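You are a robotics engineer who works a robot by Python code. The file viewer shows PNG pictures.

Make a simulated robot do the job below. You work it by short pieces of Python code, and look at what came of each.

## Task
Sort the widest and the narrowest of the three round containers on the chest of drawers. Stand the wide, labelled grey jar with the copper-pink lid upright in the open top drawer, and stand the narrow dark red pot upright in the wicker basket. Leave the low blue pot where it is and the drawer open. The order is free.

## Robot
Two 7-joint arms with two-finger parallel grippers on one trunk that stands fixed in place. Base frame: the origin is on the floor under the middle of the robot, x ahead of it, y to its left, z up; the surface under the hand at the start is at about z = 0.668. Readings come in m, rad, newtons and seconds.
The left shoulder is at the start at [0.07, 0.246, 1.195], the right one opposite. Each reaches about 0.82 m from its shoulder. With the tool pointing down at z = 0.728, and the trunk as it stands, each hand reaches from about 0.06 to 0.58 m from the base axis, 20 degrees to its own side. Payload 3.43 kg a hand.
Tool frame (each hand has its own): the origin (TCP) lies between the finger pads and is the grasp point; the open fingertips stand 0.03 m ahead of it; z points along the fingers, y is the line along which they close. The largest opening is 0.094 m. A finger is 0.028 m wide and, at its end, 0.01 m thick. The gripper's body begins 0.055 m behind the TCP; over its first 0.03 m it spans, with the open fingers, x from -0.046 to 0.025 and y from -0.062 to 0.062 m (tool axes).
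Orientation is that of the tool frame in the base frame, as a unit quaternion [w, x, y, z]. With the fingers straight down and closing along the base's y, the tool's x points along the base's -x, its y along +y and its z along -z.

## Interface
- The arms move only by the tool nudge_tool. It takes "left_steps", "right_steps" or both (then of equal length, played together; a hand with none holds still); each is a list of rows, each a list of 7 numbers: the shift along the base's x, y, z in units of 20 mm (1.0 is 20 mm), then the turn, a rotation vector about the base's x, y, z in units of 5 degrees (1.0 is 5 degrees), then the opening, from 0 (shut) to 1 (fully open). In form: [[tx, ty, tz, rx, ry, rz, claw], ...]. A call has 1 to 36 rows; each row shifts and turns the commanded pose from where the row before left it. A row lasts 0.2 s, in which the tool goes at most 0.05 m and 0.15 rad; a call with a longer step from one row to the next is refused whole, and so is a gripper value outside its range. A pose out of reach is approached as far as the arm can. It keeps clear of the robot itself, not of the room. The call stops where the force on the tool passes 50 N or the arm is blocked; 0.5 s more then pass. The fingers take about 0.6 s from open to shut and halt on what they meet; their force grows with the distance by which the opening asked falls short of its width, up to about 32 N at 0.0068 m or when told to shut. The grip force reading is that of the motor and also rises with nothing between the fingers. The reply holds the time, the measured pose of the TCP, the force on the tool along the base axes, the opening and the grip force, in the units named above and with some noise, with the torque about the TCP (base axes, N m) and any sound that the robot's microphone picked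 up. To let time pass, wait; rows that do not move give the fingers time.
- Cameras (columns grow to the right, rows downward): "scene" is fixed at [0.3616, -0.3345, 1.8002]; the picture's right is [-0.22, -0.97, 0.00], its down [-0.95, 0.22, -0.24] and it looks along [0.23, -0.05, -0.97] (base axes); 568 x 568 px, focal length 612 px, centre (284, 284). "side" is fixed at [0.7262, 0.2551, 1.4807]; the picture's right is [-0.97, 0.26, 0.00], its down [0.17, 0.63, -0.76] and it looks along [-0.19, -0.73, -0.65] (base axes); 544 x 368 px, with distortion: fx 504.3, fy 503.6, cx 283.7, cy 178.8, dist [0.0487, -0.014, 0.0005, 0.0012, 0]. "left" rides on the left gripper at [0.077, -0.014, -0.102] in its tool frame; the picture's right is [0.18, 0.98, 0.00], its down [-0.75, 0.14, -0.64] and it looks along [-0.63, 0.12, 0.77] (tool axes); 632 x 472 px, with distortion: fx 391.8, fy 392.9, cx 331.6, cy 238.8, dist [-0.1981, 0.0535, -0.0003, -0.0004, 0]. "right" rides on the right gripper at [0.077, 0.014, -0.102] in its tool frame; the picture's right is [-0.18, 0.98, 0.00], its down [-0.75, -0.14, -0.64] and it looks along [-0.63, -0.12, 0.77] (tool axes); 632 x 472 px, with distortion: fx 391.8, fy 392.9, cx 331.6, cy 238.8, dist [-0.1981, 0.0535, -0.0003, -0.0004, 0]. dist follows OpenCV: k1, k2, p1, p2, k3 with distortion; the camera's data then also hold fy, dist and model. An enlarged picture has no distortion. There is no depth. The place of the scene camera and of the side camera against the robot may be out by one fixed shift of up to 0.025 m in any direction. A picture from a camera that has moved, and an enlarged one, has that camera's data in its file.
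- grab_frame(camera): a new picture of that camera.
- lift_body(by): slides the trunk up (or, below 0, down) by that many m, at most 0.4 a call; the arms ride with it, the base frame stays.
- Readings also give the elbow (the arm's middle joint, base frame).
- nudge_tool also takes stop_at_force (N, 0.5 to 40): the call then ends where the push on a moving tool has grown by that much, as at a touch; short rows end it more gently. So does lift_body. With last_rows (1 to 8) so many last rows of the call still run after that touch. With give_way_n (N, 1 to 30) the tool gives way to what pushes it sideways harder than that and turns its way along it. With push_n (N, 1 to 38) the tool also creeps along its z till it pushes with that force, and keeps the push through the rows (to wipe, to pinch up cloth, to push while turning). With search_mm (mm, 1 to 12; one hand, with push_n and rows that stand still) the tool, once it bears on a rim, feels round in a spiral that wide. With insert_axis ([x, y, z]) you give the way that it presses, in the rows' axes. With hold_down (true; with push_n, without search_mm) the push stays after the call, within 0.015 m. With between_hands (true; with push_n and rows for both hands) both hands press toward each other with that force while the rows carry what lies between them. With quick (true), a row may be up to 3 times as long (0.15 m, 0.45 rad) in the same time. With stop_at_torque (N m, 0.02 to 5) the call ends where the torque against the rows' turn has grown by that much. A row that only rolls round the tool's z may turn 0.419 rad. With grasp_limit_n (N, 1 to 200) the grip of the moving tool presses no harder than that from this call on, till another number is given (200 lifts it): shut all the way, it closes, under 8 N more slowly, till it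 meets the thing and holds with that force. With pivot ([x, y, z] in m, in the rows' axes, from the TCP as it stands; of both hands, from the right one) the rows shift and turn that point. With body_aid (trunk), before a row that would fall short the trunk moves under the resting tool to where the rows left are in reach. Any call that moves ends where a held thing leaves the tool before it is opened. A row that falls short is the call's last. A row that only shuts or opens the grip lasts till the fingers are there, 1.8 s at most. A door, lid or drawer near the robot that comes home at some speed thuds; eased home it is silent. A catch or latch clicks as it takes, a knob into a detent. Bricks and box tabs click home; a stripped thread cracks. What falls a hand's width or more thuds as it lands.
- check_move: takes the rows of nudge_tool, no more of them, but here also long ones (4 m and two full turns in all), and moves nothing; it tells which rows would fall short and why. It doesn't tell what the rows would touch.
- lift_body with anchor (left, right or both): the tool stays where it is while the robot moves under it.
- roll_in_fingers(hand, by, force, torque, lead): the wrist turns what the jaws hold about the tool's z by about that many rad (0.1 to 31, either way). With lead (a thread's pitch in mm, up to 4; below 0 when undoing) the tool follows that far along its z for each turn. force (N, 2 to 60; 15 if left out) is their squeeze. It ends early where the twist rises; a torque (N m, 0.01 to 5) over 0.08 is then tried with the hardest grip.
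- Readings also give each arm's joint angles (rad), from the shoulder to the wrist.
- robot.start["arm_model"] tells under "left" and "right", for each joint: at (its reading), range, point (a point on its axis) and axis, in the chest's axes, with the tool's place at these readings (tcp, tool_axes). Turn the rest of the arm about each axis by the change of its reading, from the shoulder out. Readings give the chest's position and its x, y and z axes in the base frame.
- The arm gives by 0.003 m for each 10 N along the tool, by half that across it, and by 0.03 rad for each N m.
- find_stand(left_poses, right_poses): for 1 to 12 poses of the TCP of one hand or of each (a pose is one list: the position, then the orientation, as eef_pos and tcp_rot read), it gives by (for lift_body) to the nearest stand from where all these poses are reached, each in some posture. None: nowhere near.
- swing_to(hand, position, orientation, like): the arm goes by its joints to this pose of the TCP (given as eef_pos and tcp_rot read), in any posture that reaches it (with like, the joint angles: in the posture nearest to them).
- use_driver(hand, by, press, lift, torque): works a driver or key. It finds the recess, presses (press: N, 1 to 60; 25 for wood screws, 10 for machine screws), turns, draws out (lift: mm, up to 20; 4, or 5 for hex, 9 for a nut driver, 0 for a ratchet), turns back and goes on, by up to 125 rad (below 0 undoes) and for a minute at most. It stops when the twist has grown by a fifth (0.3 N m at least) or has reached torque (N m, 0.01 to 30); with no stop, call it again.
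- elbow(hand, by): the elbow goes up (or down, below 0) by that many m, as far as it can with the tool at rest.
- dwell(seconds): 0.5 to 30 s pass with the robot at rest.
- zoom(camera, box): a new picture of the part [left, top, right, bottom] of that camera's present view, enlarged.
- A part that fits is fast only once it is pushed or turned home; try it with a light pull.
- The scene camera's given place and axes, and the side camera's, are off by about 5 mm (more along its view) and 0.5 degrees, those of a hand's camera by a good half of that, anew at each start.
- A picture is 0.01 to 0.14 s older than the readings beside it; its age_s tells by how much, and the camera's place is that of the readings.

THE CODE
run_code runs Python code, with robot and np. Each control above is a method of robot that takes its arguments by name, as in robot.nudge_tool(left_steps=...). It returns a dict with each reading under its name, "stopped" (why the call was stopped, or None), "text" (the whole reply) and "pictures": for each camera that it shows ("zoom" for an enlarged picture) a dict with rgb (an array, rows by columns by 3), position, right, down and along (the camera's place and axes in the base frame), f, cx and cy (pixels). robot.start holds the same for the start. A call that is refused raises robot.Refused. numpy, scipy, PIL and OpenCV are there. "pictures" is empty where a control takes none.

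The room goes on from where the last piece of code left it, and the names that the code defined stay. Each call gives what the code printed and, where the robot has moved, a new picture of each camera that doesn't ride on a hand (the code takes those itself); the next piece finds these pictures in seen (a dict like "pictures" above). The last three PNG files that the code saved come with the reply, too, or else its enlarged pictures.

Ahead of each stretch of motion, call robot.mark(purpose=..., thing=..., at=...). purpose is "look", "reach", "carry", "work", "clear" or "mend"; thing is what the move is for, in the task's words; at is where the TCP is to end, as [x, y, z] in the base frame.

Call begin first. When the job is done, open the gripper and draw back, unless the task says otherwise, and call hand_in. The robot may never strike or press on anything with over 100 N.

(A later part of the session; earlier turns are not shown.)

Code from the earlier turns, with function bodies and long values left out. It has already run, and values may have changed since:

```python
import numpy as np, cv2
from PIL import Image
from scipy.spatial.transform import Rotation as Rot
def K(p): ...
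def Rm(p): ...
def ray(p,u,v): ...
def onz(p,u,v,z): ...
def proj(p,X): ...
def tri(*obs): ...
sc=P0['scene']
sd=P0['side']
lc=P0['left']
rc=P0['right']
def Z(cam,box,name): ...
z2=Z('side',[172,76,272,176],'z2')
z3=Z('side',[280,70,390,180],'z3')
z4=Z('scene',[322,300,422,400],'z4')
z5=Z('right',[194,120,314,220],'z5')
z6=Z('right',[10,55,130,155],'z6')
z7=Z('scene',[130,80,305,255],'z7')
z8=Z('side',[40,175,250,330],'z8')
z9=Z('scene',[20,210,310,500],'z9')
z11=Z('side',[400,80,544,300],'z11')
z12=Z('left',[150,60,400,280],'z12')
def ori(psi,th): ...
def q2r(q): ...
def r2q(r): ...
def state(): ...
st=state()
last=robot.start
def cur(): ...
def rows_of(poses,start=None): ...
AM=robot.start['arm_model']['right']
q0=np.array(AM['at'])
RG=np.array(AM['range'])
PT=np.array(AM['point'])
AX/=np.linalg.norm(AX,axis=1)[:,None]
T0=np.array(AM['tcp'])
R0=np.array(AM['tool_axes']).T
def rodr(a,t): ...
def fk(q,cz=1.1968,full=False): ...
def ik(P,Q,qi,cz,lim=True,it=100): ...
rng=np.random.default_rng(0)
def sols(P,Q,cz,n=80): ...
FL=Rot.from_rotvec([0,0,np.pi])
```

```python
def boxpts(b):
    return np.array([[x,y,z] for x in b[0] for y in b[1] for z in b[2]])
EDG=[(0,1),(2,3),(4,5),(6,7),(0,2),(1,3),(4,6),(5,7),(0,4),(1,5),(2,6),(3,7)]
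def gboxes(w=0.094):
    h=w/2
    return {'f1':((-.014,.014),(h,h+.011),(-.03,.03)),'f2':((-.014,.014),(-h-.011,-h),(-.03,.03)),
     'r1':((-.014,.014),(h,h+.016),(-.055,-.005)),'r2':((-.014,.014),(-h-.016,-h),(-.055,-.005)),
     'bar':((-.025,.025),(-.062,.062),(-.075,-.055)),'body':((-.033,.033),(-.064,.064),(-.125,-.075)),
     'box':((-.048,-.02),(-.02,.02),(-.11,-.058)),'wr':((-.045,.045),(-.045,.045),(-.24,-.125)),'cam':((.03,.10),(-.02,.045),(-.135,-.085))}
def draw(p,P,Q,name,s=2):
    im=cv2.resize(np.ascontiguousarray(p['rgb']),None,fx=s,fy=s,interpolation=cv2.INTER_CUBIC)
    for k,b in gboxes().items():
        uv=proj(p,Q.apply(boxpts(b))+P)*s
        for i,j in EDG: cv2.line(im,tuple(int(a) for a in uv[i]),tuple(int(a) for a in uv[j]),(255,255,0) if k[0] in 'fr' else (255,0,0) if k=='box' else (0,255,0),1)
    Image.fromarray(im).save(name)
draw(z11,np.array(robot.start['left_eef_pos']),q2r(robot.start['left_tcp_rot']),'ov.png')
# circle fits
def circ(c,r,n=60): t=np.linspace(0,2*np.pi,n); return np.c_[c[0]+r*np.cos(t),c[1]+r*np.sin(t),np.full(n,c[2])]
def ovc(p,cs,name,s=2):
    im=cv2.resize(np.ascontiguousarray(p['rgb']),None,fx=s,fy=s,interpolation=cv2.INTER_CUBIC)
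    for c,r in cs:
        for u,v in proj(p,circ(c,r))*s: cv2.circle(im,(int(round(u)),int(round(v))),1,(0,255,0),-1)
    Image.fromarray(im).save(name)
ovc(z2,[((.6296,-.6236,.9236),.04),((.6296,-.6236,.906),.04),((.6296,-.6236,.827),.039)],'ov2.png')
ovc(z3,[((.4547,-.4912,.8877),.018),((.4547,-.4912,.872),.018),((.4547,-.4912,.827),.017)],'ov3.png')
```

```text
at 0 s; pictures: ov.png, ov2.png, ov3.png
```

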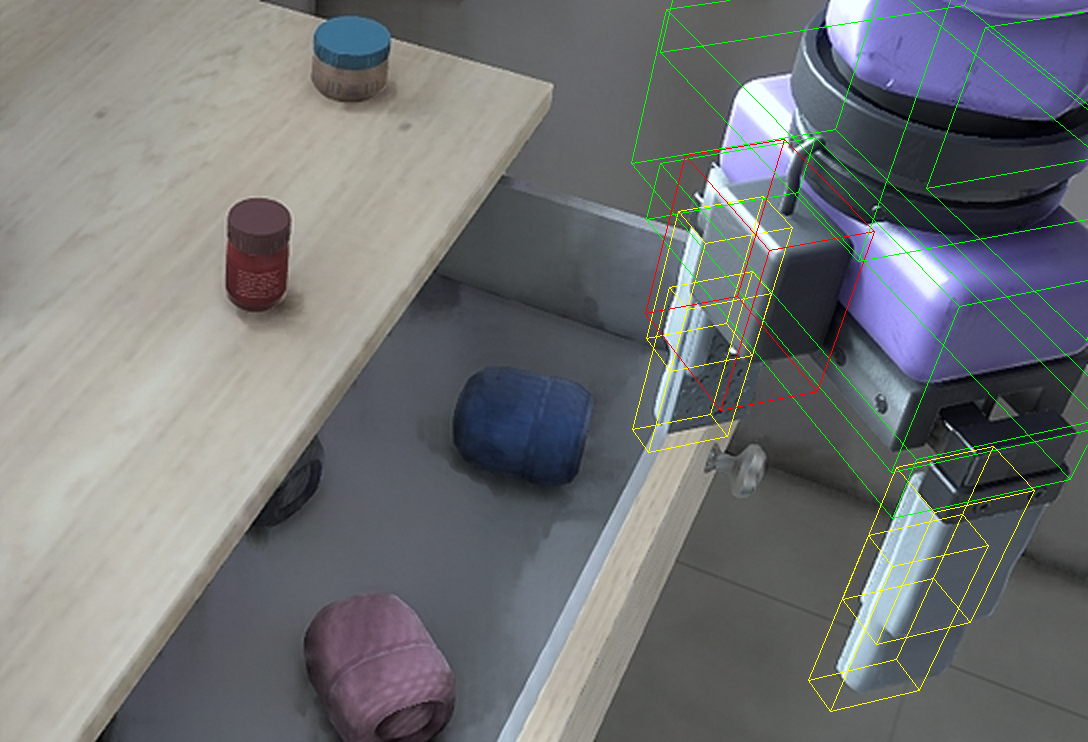

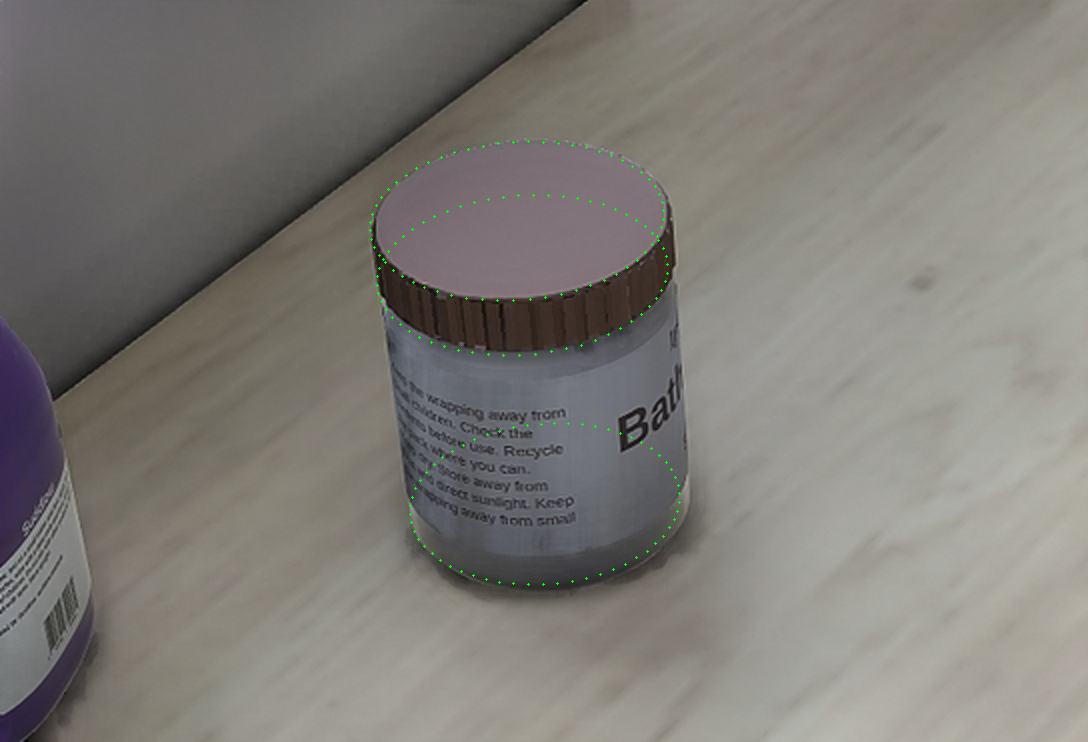

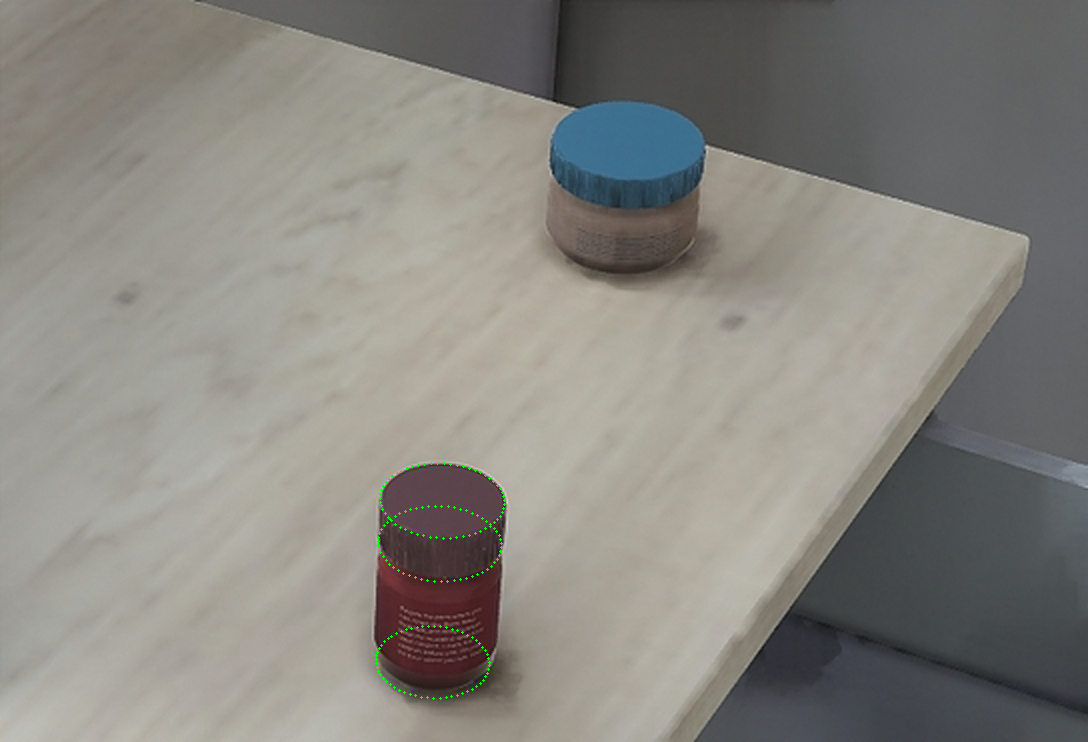

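```python
from scipy.interpolate import PchipInterpolator, BSpline
def O(psi,th): return ori(psi,th)*FL
def W2P(w):  # w = x,y,z,psi,theta,roll,grip
    return (np.array(w[:3]),ori(w[3],w[4])*Rot.from_rotvec([0,0,np.radians(w[5])]),float(np.clip(w[6],0,1)))
def path(ws,vmax=0.04,rmax=0.13,ramp=0.25,nmin=4):
    ws=np.array(ws,float);n=len(ws);k=min(2,n-1)
    kn=np.r_[[0]*k,np.linspace(0,1,n-k+1),[1]*k]; sp=BSpline(kn,ws,k)
    s=np.linspace(0,1,300);ps=[W2P(w) for w in sp(s)]
    c=np.r_[0,np.cumsum([max(np.linalg.norm(b[0]-a[0])/vmax,(b[1]*a[1].inv()).magnitude()/rmax,1e-6) for a,b in zip(ps,ps[1:])])]
    m=max(nmin,int(np.ceil(c[-1]/(1-ramp))))
    t=np.linspace(0,1,1001);v=np.minimum(1,np.minimum(t,1-t)/ramp);d=np.cumsum(v);d/=d[-1]
    ss=np.interp(np.interp(np.arange(1,m+1)/m,t,d)*c[-1],c,s)
    return [W2P(w) for w in sp(ss)]
def show(r):
    print('stopped',r['stopped'],'t',r['time_s']);
    for k in ('right_eef_pos','right_tcp_rot','right_contact_force','right_wrist_torque','right_width','right_gripper_force','right_joint angles','right_elbow','chest position','left_eef_pos'): print(' ',k,r[k])
    for k in r:
        if k not in robot.start: print(' ',k,r[k])
def go(poses,**kw):
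    global last
    last=robot.nudge_tool(right_steps=rows_of(poses),**kw); show(last); return last
POT=np.array([0.4555,-0.4915,0.8875])
zt=O(-25,45).apply([0,0,1])
Gp=POT+[0,0,-0.017]-0.012*zt
pre=Gp-0.06*zt+[0,0,0.01]
print(Gp,pre)
robot.mark(purpose='reach',thing='narrow dark red pot',at=[float(a) for a in Gp])
last=robot.lift_body(by=-0.09); show(last)
p,_=cur()
ps=path([[*p,-25,0,-25,1],[*pre,-25,45,-180,0.8]],rmax=0.145,ramp=0.15)
print(len(ps),(ps[0][1]*cur()[1].inv()).magnitude())
print(robot.check_move(right_steps=rows_of(ps))['text'])
```

```text
[ 0.4478 -0.4879  0.879 ] [ 0.4094 -0.47    0.9314]
stopped None t 1.7
  right_eef_pos [0.317, -0.3733, 1.0771]
  right_tcp_rot [0.001, 0.001, 1.0, 0.001]
  right_contact_force [-0.2, -0.7, -0.2]
  right_wrist_torque [0.01, -0.02, 0.05]
  right_width 0.0939
  right_gripper_force 0.1
  right_joint angles [2.428, 1.669, 1.299, 2.267, 0.623, 2.852, 2.55]
  right_elbow [0.0763, -0.5373, 1.0991]
  chest position [0.0001, -0.0002, 1.1062]
  left_eef_pos [0.4536, -0.0345, 1.0351]
23 0.02322423008770318
every row is in reach
at 2 s; pictures: scene, side
```

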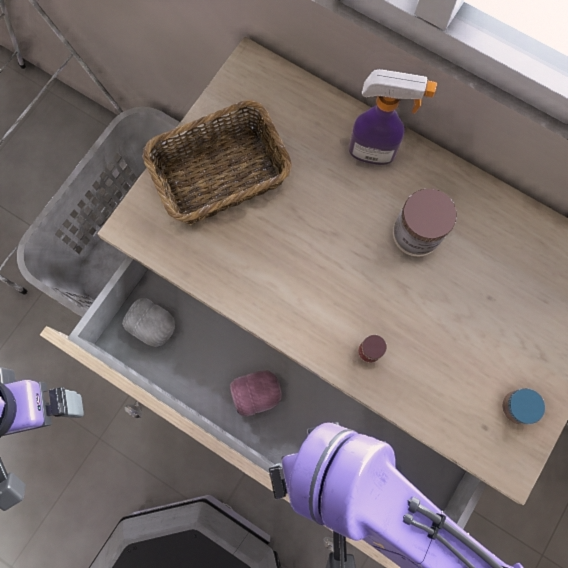

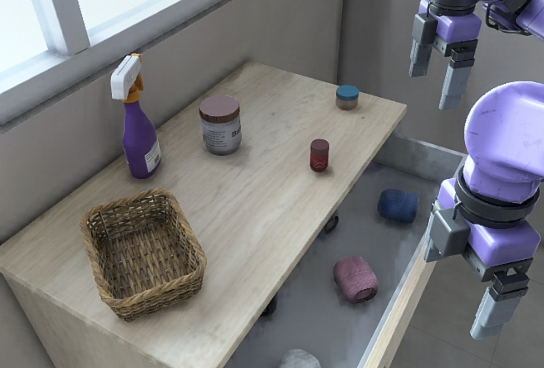

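```python
rc1=robot.grab_frame(camera='right')['pictures']['right'];lc1=robot.grab_frame(camera='left')['pictures']['left']
go(ps)
rc2=robot.grab_frame(camera='right')['pictures']['right']
ovc(rc2,[(POT,.018),((*POT[:2],.827),.018)],'r2.png')
```

```text
stopped None t 6.8
  right_eef_pos [0.4089, -0.4688, 0.9293]
  right_tcp_rot [0.083, 0.903, -0.198, 0.372]
  right_contact_force [0.7, -0.1, 0.5]
  right_wrist_torque [-0.01, -0.02, -0.01]
  right_width 0.0759
  right_gripper_force 0.0
  right_joint angles [2.0, 2.087, 1.075, 2.428, 0.365, 1.337, 0.553]
  right_elbow [-0.0336, -0.5125, 1.0408]
  chest position [0.0003, -0.0004, 1.106]
  left_eef_pos [0.4539, -0.0355, 1.033]
  right joints allow a turn about the tool's z of [3.142, -5.236]
at 7 s; pictures: scene, side, r2.png
```

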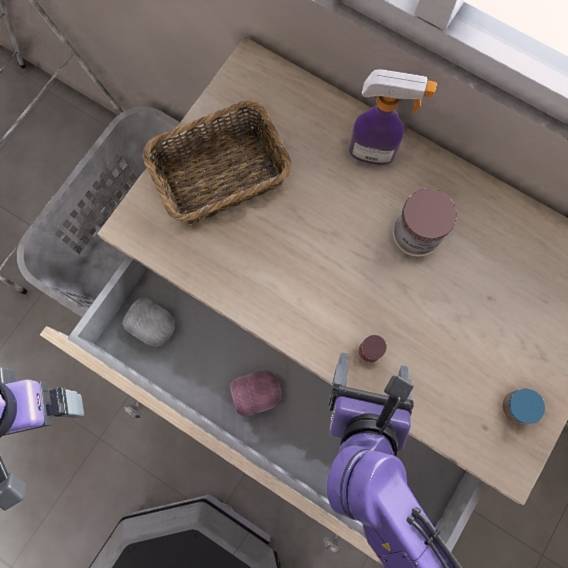

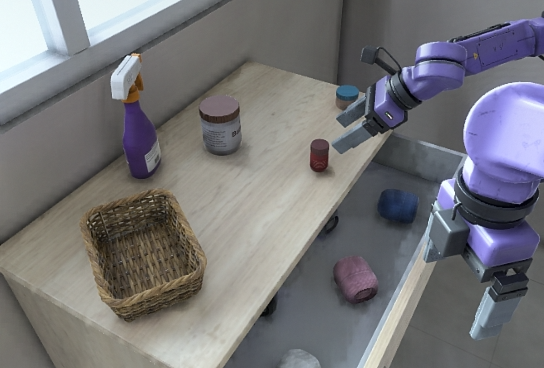

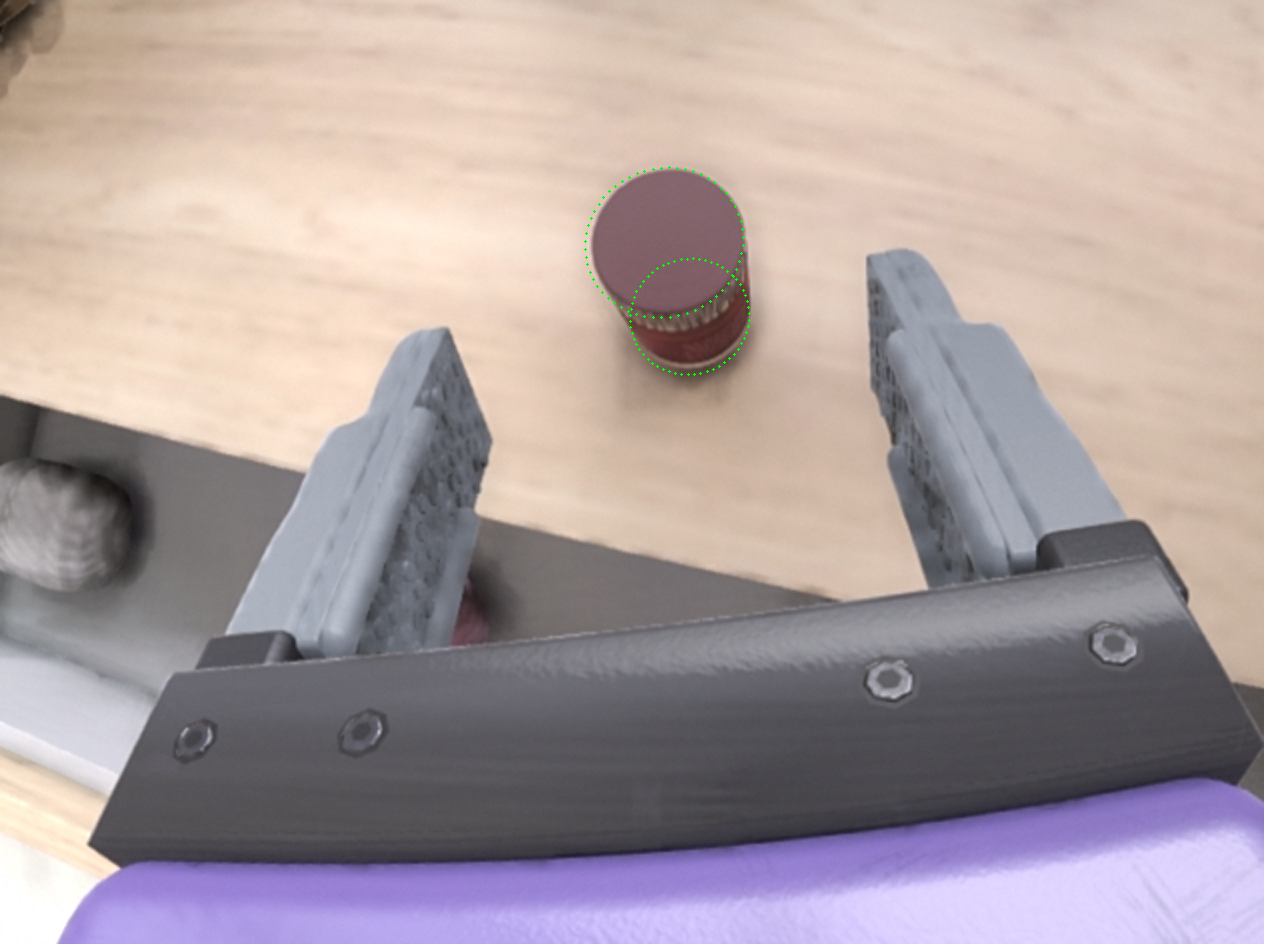

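```python
print(tri((rc2,334,120.5),(z5,314,304)),tri((rc2,334,120.5),(z5,314,304),(z3,221,250)))
P,Q=cur()
print(proj(rc2,Q.apply([[.014,-.038,.03],[.014,.038,.03],[-.014,-.038,.03],[-.014,.038,.03]])+P)*2)
zz=Z('side',[295,50,455,190],'tmp'); draw(zz,P,Q,'ov.png')
zz=Z('scene',[310,320,440,450],'tmp'); draw(zz,P,Q,'ov2.png')
# basket rim centre line from the scene zoom
for z in (0.88,0.887):
    print(z,[onz(z7,*a,z)[:2] for a in [(220,435),(340,383),(460,332),(110,181),(230,133),(350,83),(92,345),(470,178)]])
    print(z,[onz(z8,*a,z)[:2] for a in [(395,178),(370,126),(345,75),(165,255),(147,200),(132,150),(300,272),(230,58)]])
BK=np.array([0.803,-0.333,0.897])
zb=O(-5,45).apply([0,0,1]);Gb=BK+[0,0,-0.017]-0.012*zb
poses=[(Gp,O(-25,45),.6),(Gp+[0.02,0,0.07],O(-25,45),.3),(Gb+[-.06,0,0.09],O(-5,45),.3),(Gb+[0,0,0.07],O(-5,45),.3),(Gb-[0,0,.01],O(-5,45),.3)]
print(robot.check_move(right_steps=rows_of(poses))['text'])
```

```text
(array([ 0.4562, -0.4925,  0.8846]), [0.0004, 0.0004]) (array([ 0.4547, -0.4918,  0.8873]), [0.0006, 0.0005, 0.0003])
[[455.5752 320.5468]
 [857.4133 252.8582]
 [499.681  436.0529]
 [863.0452 381.3428]]
tmp (371, 544, 3) 1338.6 31.2 341.3
tmp (568, 568, 3) 2671.8 -113.6 -157.3
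0.88 [array([ 0.726 , -0.2768]), array([ 0.7395, -0.3399]), array([ 0.7527, -0.4037]), array([ 0.8728, -0.2483]), array([ 0.8856, -0.3129]), array([ 0.8997, -0.3785]), array([ 0.7867, -0.2238]), array([ 0.8336, -0.427 ])]
0.88 [array([ 0.7217, -0.2891]), array([ 0.732 , -0.3403]), array([ 0.7434, -0.3952]), array([ 0.8665, -0.2632]), array([ 0.8779, -0.3115]), array([ 0.8884, -0.359 ]), array([ 0.7872, -0.2289]), array([ 0.8222, -0.4345])]
0.887 [array([ 0.7232, -0.2772]), array([ 0.7366, -0.3398]), array([ 0.7497, -0.4031]), array([ 0.8689, -0.249 ]), array([ 0.8816, -0.3131]), array([ 0.8956, -0.3782]), array([ 0.7835, -0.2246]), array([ 0.83  , -0.4263])]
0.887 [array([ 0.7217, -0.2828]), array([ 0.7319, -0.3333]), array([ 0.7432, -0.3876]), array([ 0.8648, -0.2571]), array([ 0.8762, -0.3049]), array([ 0.8865, -0.3519]), array([ 0.7865, -0.2232]), array([ 0.821 , -0.4265])]
every row is in reach
at 7 s; pictures: scene, side, ov.png, tmp.png, ov2.png
```

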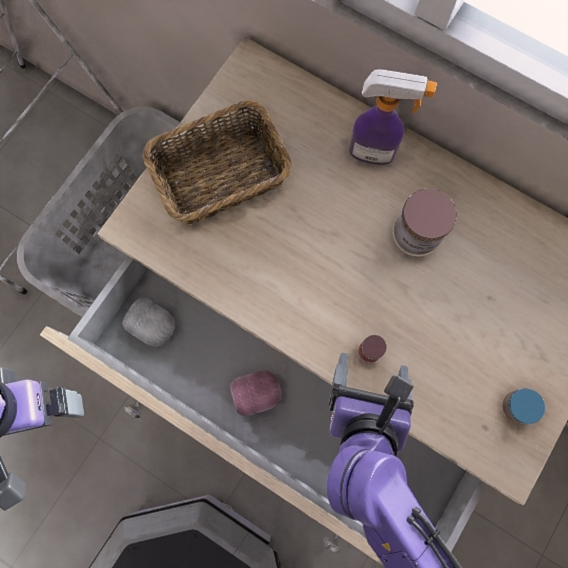

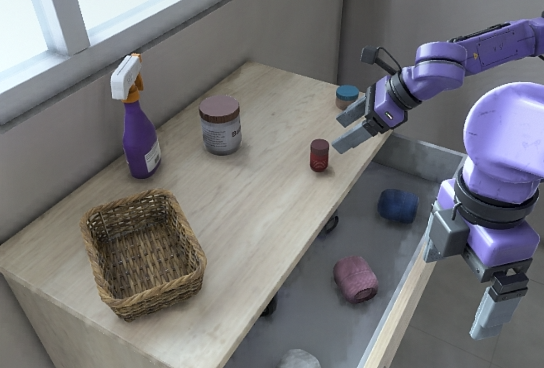

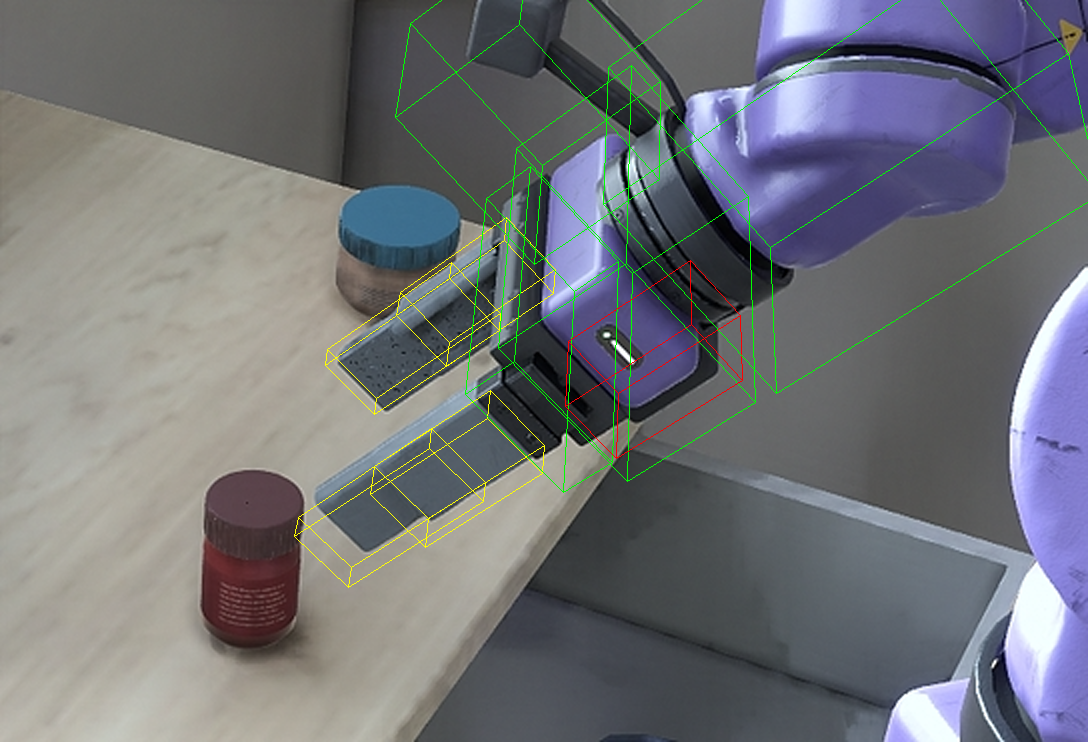

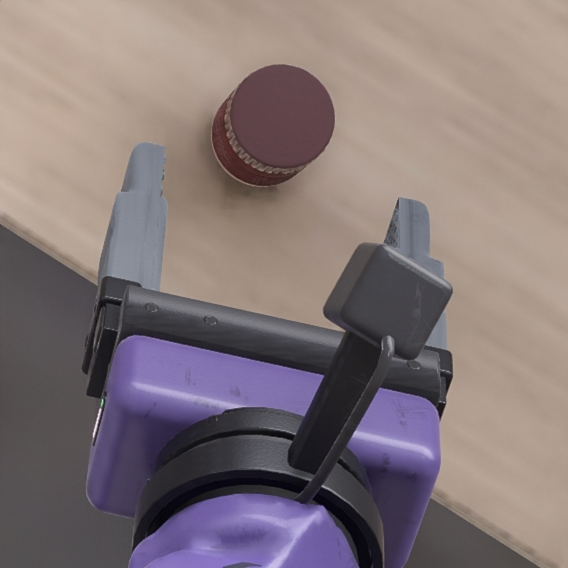

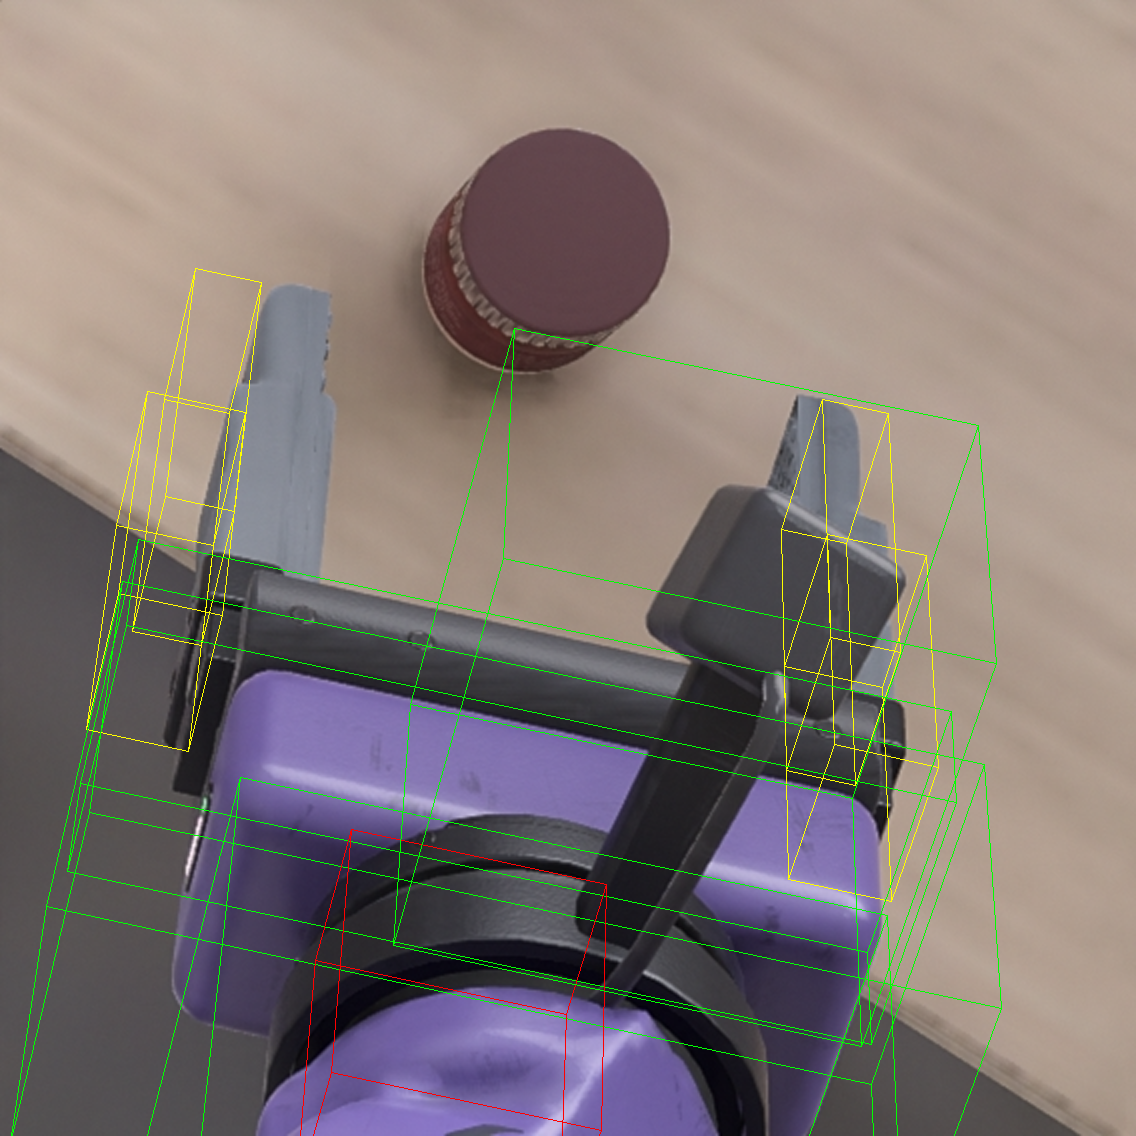

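```python
POT=np.array([0.456,-0.4919,0.886])
Gp=POT+[0,0,-0.018]-0.011*zt
p,_=cur()
ps=path([[*p,-25,45,180,.8],[*Gp,-25,45,180,0.58]],vmax=0.02,ramp=0.3)
ps+=[(Gp,O(-25,45),0.0)]
go(ps,grasp_limit_n=20)
rc3=robot.grab_frame(camera='right')['pictures']['right']
ovc(rc3,[(POT,.018)],'r3.png',1)
zz=Z('side',[275,90,405,190],'s3')
```

```text
stopped None t 9.3
  right_eef_pos [0.4491, -0.4871, 0.8752]
  right_tcp_rot [0.082, 0.901, -0.201, 0.377]
  right_contact_force [1.0, -0.9, -0.8]
  right_wrist_torque [-0.05, 0.01, 0.01]
  right_width 0.0353
  right_gripper_force 14.7
  right_joint angles [2.047, 1.93, 0.864, 2.231, 0.305, 1.148, 0.74]
  right_elbow [0.0068, -0.525, 1.051]
  chest position [0.0003, -0.0004, 1.1061]
  left_eef_pos [0.4538, -0.0355, 1.033]
  right joints allow a turn about the tool's z of [2.967, -4.014]
s3 (371, 544, 3) 1871.0 63.8 329.4
at 9 s; pictures: scene, side, r3.png, s3.png
```

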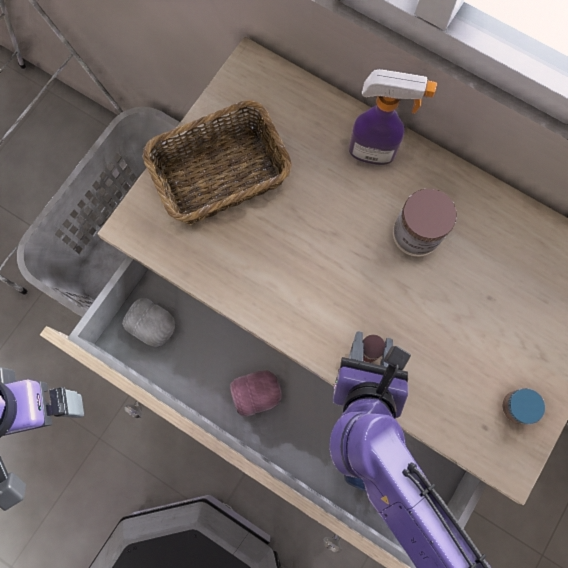

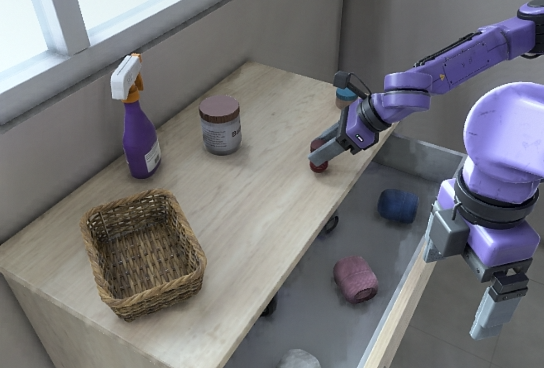

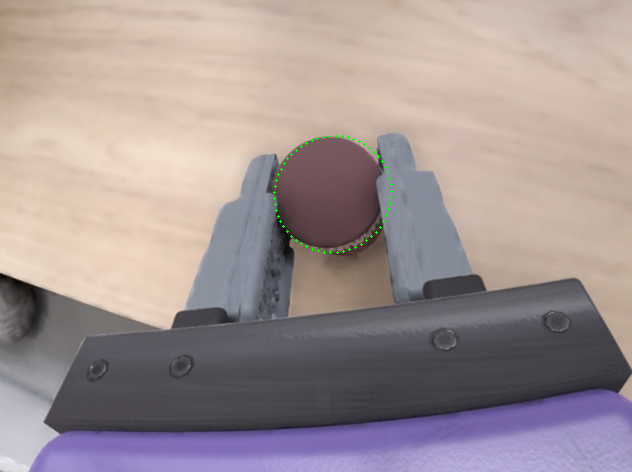

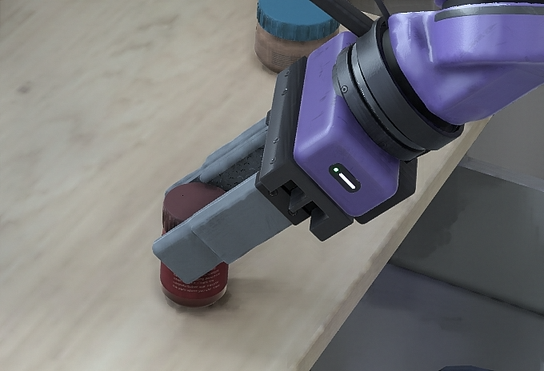

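```python
def angs():
    z=cur()[1].apply([0,0,1]);return np.degrees(np.arctan2(z[1],z[0])),np.degrees(np.arccos(-z[2]))
print(angs(), cur()[1].apply([0,1,0]))
psi,thp=angs(); Pg,Qg=cur()
Gb=np.array([0.798,-0.324,0.883])
robot.mark(purpose='carry',thing='narrow dark red pot',at=[float(a) for a in Gb])
p=Pg
ps=path([[*p,psi,thp,180,0],[p[0]+.005,p[1],0.96,psi,thp,180,0],[0.65,-0.39,0.985,-10,thp,180,0],[*Gb[:2],0.985,-2,thp,180,0],[*Gb[:2],0.905,-2,thp,180,0]],vmax=0.04)
print(len(ps));print(np.array([a[0] for a in ps]))
c=robot.check_move(right_steps=rows_of(ps+[(Gb-[0,0,.01],O(-2,thp),0)]))['text'];print(c)
if c.startswith('every'):
    go(ps)
    rc4=robot.grab_frame(camera='right')['pictures']['right'];Image.fromarray(rc4['rgb']).save('r4.png')
    zz=Z('side',[50,140,290,330],'s4');zz2=Z('scene',[130,80,305,255],'c4')
```

```text
(np.float64(-24.847014615288455), np.float64(45.3633997068831)) [-0.4236 -0.9058 -0.0038]
17
[[ 0.4494 -0.4871  0.8798]
 [ 0.4514 -0.4865  0.8932]
 [ 0.458  -0.4838  0.9145]
 [ 0.475  -0.4761  0.9396]
 [ 0.5039 -0.4622  0.9596]
 [ 0.5368 -0.4461  0.97  ]
 [ 0.5708 -0.4293  0.9748]
 [ 0.605  -0.4126  0.9785]
 [ 0.6393 -0.3961  0.9815]
 [ 0.6738 -0.3799  0.9837]
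 [ 0.7085 -0.364   0.9849]
 [ 0.7433 -0.3484  0.9834]
 [ 0.775  -0.3343  0.9693]
 [ 0.7919 -0.3267  0.9444]
 [ 0.797  -0.3245  0.9228]
 [ 0.7979 -0.324   0.9094]
 [ 0.798  -0.324   0.905 ]]
every row is in reach
stopped stopped in row 7 (right hand): the held thing left the tool; the commanded pose is now the measured one t 11.6
  right_eef_pos [0.54, -0.4452, 0.9713]
  right_tcp_rot [0.062, 0.911, -0.148, 0.381]
  right_contact_force [0.7, -1.5, 0.2]
  right_wrist_torque [-0.01, 0.02, -0.03]
  right_width 0.0004
  right_gripper_force 2.1
  right_joint angles [2.152, 1.555, 0.983, 2.053, 0.595, 1.237, 0.649]
  right_elbow [0.1041, -0.5363, 1.1071]
  chest position [0.0005, -0.0002, 1.106]
  left_eef_pos [0.4531, -0.0341, 1.0335]
  right joints allow a turn about the tool's z of [2.269, -3.665]
  stopped in row 7 (right hand) the held thing left the tool; the commanded pose is now the measured one
s4 (371, 544, 3) 987.2 492.6 76.0
c4 (568, 568, 3) 1984.8 499.8 662.1
at 12 s; pictures: scene, side, r4.png, s4.png, c4.png
```

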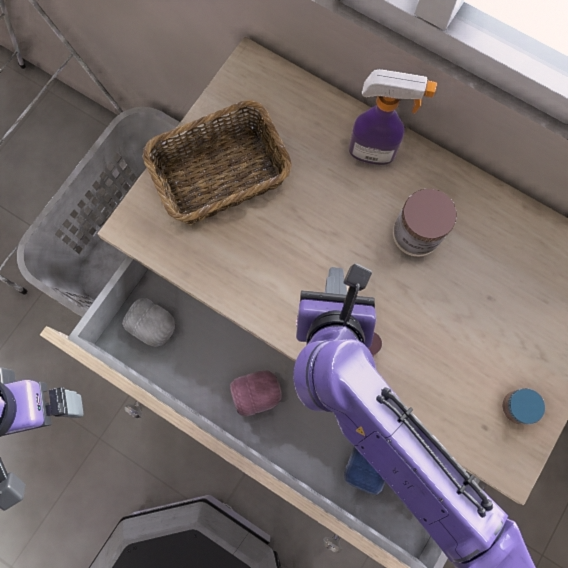

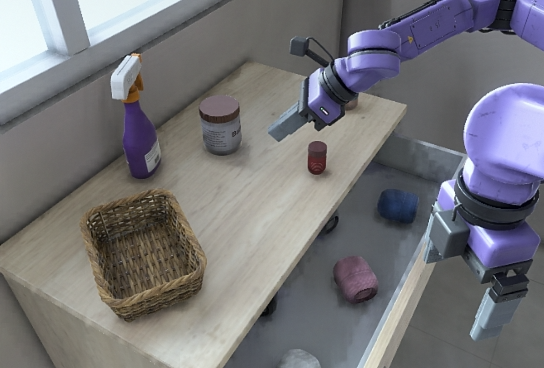

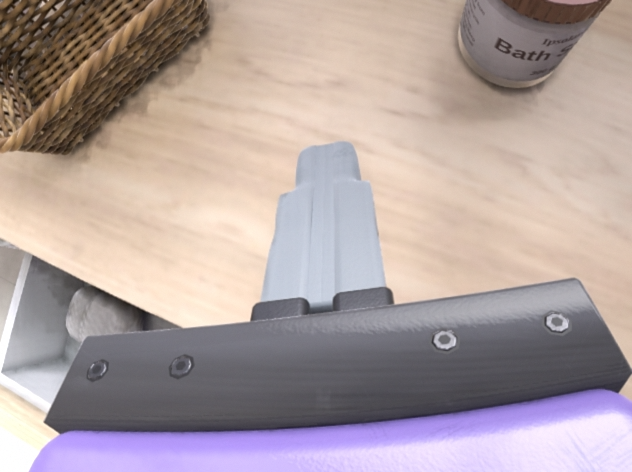

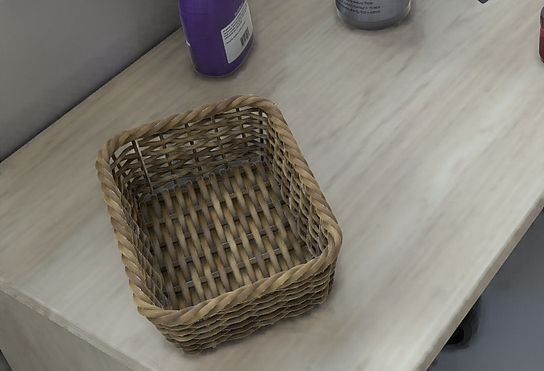

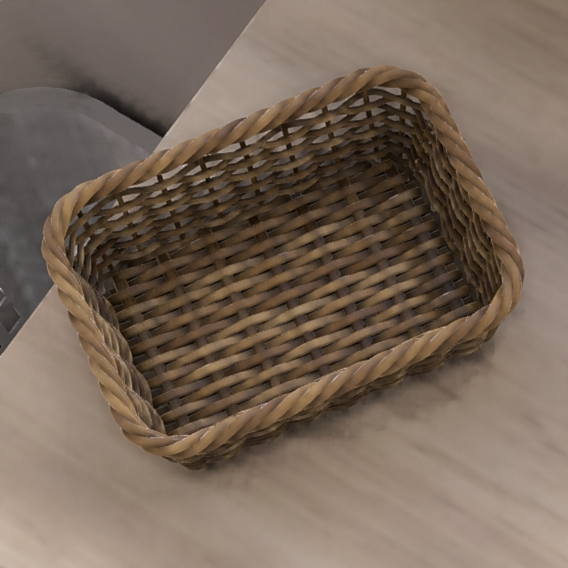

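```python
print(last['text'])
s5=Z('side',[275,120,365,190],'s5');c5=Z('scene',[322,295,422,395],'c5')
a=cv2.resize(rc3['rgb'][100:340,180:500],None,fx=3,fy=3,interpolation=cv2.INTER_CUBIC)
b=cv2.resize(lc['rgb'][110:350,60:220],None,fx=3,fy=3,interpolation=cv2.INTER_CUBIC)
c=cv2.resize(lc['rgb'][130:370,420:580],None,fx=3,fy=3,interpolation=cv2.INTER_CUBIC)
Image.fromarray(np.vstack([a,np.hstack([b,c])])).save('f.png')
```

```text
time_s: 11.6
left_eef_pos: [0.4531, -0.0341, 1.0335]
left_tcp_rot: [-0.001, -0.001, 1.0, 0.0]
left_contact_force: [0.4, -0.1, 0.6]
left_wrist_torque: [0.02, -0.03, -0.04]
left_width: 0.0942
left_gripper_force: 0.0
left_joint angles: [2.222, 0.159, 1.18, 1.548, 1.744, 1.637, -2.443]
left_elbow: [0.3075, 0.2648, 1.2703]
right_eef_pos: [0.54, -0.4452, 0.9713]
right_tcp_rot: [0.062, 0.911, -0.148, 0.381]
right_contact_force: [0.7, -1.5, 0.2]
right_wrist_torque: [-0.01, 0.02, -0.03]
right_width: 0.0004
right_gripper_force: 2.1
right_joint angles: [2.152, 1.555, 0.983, 2.053, 0.595, 1.237, 0.649]
right_elbow: [0.1041, -0.5363, 1.1071]
right joints allow a turn about the tool's z of: [2.269, -3.665]
trunk travel left (down, up): [-0.685, 0.155]
chest position: [0.0005, -0.0002, 1.106]
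chest axes: [[1.0, 0.0, -0.0003], [0.0, 1.0, 0.0], [0.0003, 0.0, 1.0]]
stopped in row 7 (right hand): the held thing left the tool; the commanded pose is now the measured one
s5 (371, 544, 3) 2670.9 80.0 311.7
c5 (568, 568, 3) 3473.3 -215.8 -62.5
at 12 s; pictures: s5.png, c5.png, f.png
```

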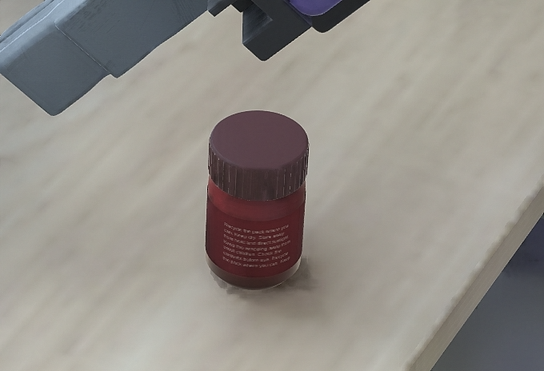

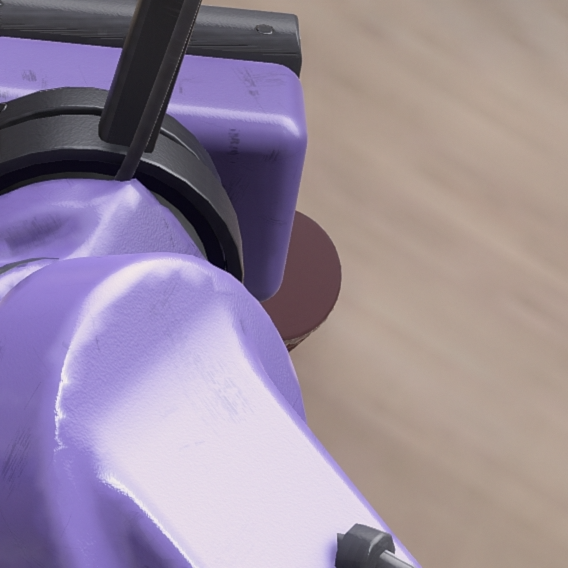

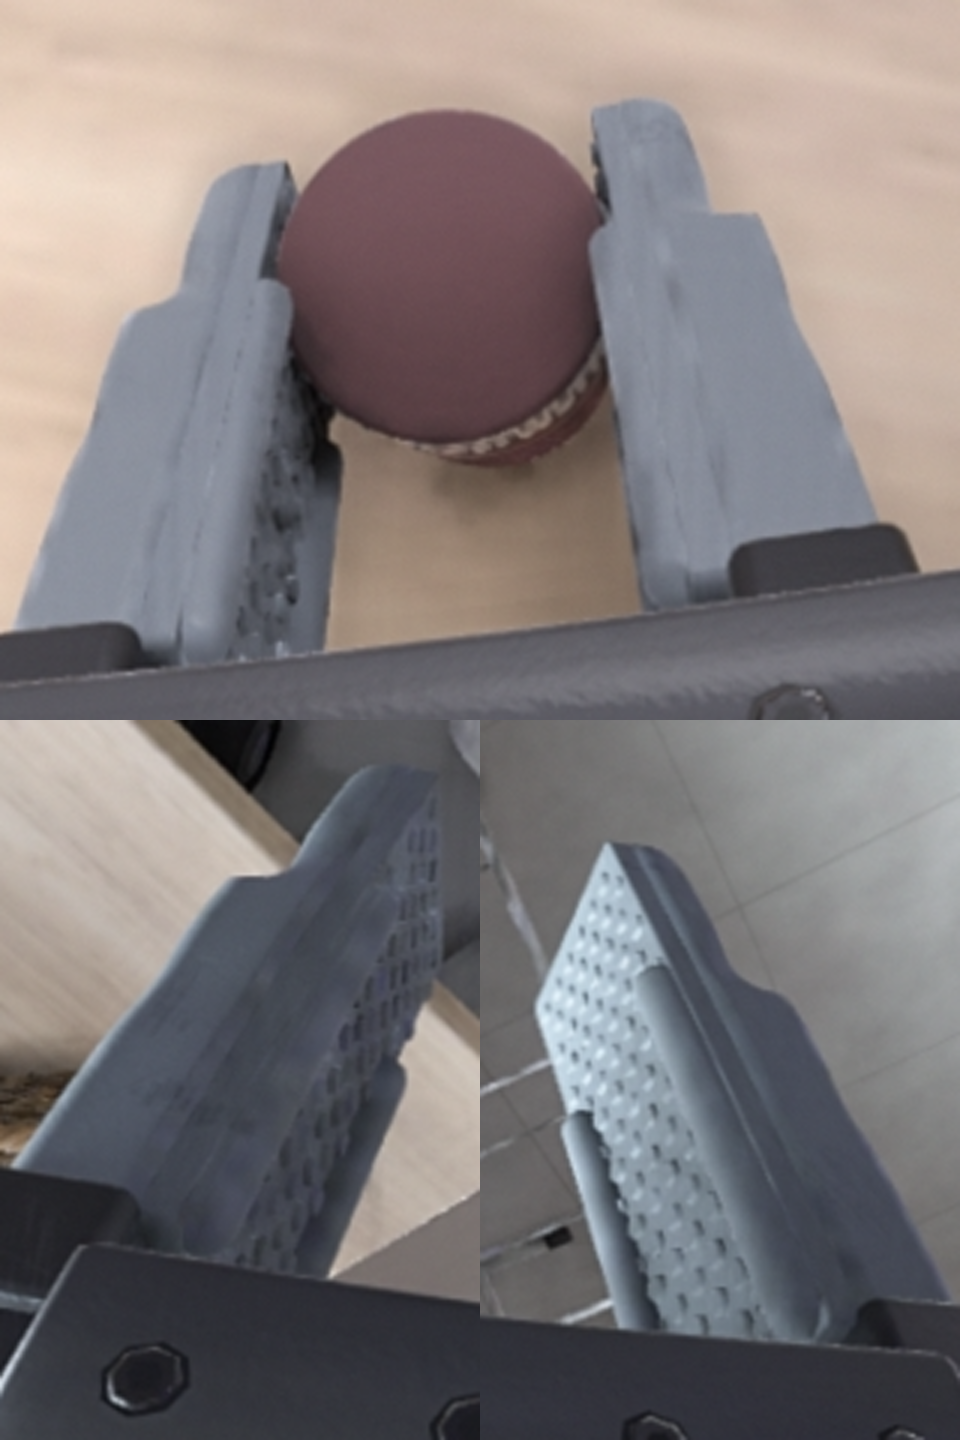

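```python
n1=tri((c5,273.5,275),(s5,259,141))[0];n0=tri((z4,299,265),(z3,221,250))[0];print(n1,n1-n0)
print(onz(c5,273.5,275,.886)-onz(z4,299,265,.886),onz(s5,259,141,.886)-onz(z3,221,250,.886))
def draw(p,P,Q,name,s=2,w=0.094,keys=None):
    im=cv2.resize(np.ascontiguousarray(p['rgb']),None,fx=s,fy=s,interpolation=cv2.INTER_CUBIC)
    for k,b in gboxes(w).items():
        if keys and k not in keys: continue
        uv=proj(p,Q.apply(boxpts(b))+P)*s
        for i,j in EDG: cv2.line(im,tuple(int(a) for a in uv[i]),tuple(int(a) for a in uv[j]),(255,255,0) if k[0] in 'fr' else (255,0,0) if k=='box' else (0,255,0),1)
    Image.fromarray(im).save(name)
g1=robot.zoom(camera='side',box=[255,65,375,147])['pictures']['zoom'];draw(g1,*cur(),'g1.png',w=0.0004,keys=['f1','f2','box'])
g2=robot.zoom(camera='side',box=[410,190,544,345])['pictures']['zoom'];draw(g2,np.array(last['left_eef_pos']),q2r(last['left_tcp_rot']),'g2.png',keys=['f2','box'])
```

```text
[ 0.4615 -0.4899  0.8846] [ 0.0063  0.0052 -0.0009]
[0.0062 0.0053 0.    ] [0.0067 0.0063 0.    ]
at 12 s; pictures: g1.png, g2.png
```

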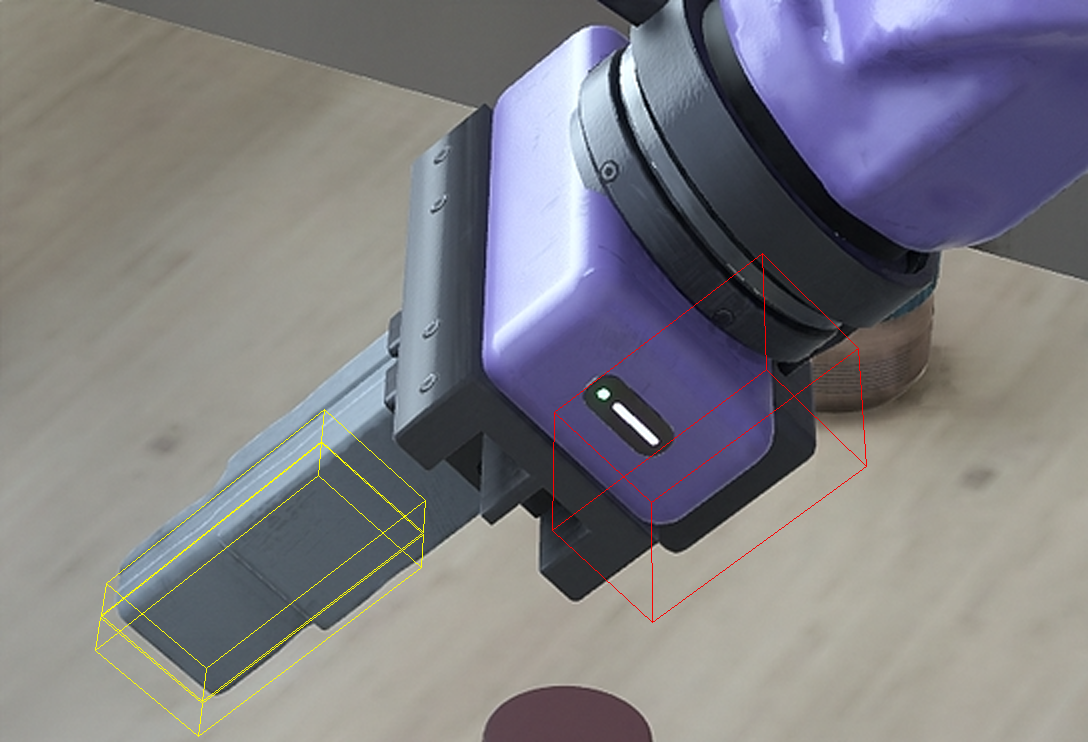

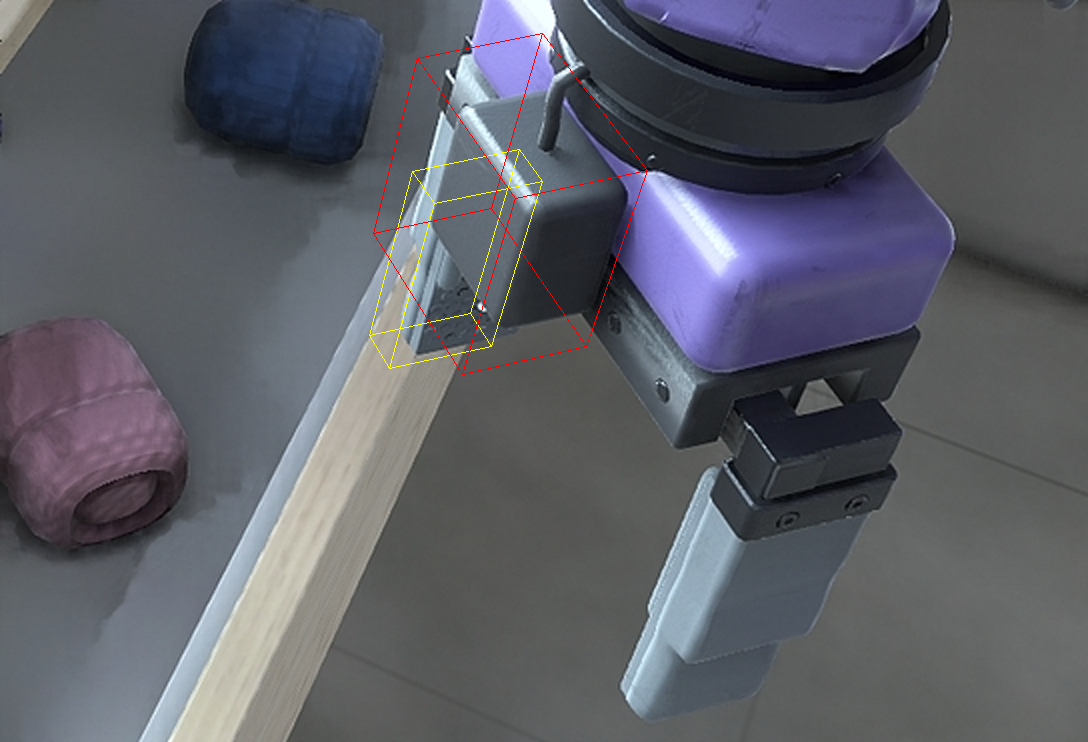

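```python
bs=np.array([0.979,0.204,0])
for z in (0.875,0.88,0.885,0.89):
    print(z,[round(float(onz(rc4,*a,z)@bs),4) for a in [(30,133),(90,75),(150,15)]],[round(float((onz(z7,*a,z)+[.0015,.004,0])@bs),4) for a in [(220,435),(340,383),(460,332)]],[round(float(onz(z8,*a,z)@bs),4) for a in [(395,178),(370,126),(345,75)]])
POT=np.array([0.4622,-0.4865,0.886])
th=41;psi=-20
zt=O(psi,th).apply([0,0,1]);Gp=POT+[0,0,-0.019]-0.002*zt
p,_=cur();a0,t0=angs();print(a0,t0,Gp)
ps=path([[*p,a0,t0,180,0],[0.47,-0.48,0.965,psi,th,180,0.8],[*(Gp-0.06*zt+[0.015,-.005,0.012]),psi,th,180,0.8],[*Gp,psi,th,180,0.7]],vmax=0.03,ramp=0.3)
print(np.array([[*a[0],a[2]] for a in ps]))
for ab in (-3,3):
    Gb=np.array([0.798,-0.326,0.877])
    print(robot.check_move(right_steps=rows_of(ps+[(Gp+[0,0,.09],O(psi,th),0),(Gb+[0,0,.09],O(ab,th),0),(Gb-[0,0,.01],O(ab,th),0)]))['text'])
```

```text
0.875 [0.6589, 0.6577, 0.6626] [0.6585, 0.6589, 0.6589] [0.6466, 0.6462, 0.6462]
0.88 [0.6534, 0.6523, 0.657] [0.6565, 0.6569, 0.6568] [0.6475, 0.6472, 0.6472]
0.885 [0.6479, 0.6468, 0.6515] [0.6545, 0.6549, 0.6548] [0.6485, 0.6482, 0.6481]
0.89 [0.6424, 0.6413, 0.6459] [0.6525, 0.6529, 0.6528] [0.6494, 0.6491, 0.6491]
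-18.470294137612722 45.393232982398615 [ 0.461  -0.4861  0.8685]
[[ 0.5353 -0.4475  0.9709  0.0538]
 [ 0.5212 -0.4544  0.9692  0.2116]
 [ 0.498  -0.465   0.9653  0.4583]
 [ 0.4727 -0.475   0.9578  0.6963]
 [ 0.4515 -0.4786  0.9407  0.7988]
 [ 0.4487 -0.4803  0.9129  0.7704]
 [ 0.4542 -0.4833  0.8881  0.733 ]
 [ 0.4592 -0.4853  0.8733  0.7083]
 [ 0.461  -0.4861  0.8685  0.7   ]]
every row is in reach
every row is in reach
at 12 s; pictures: scene, side
```

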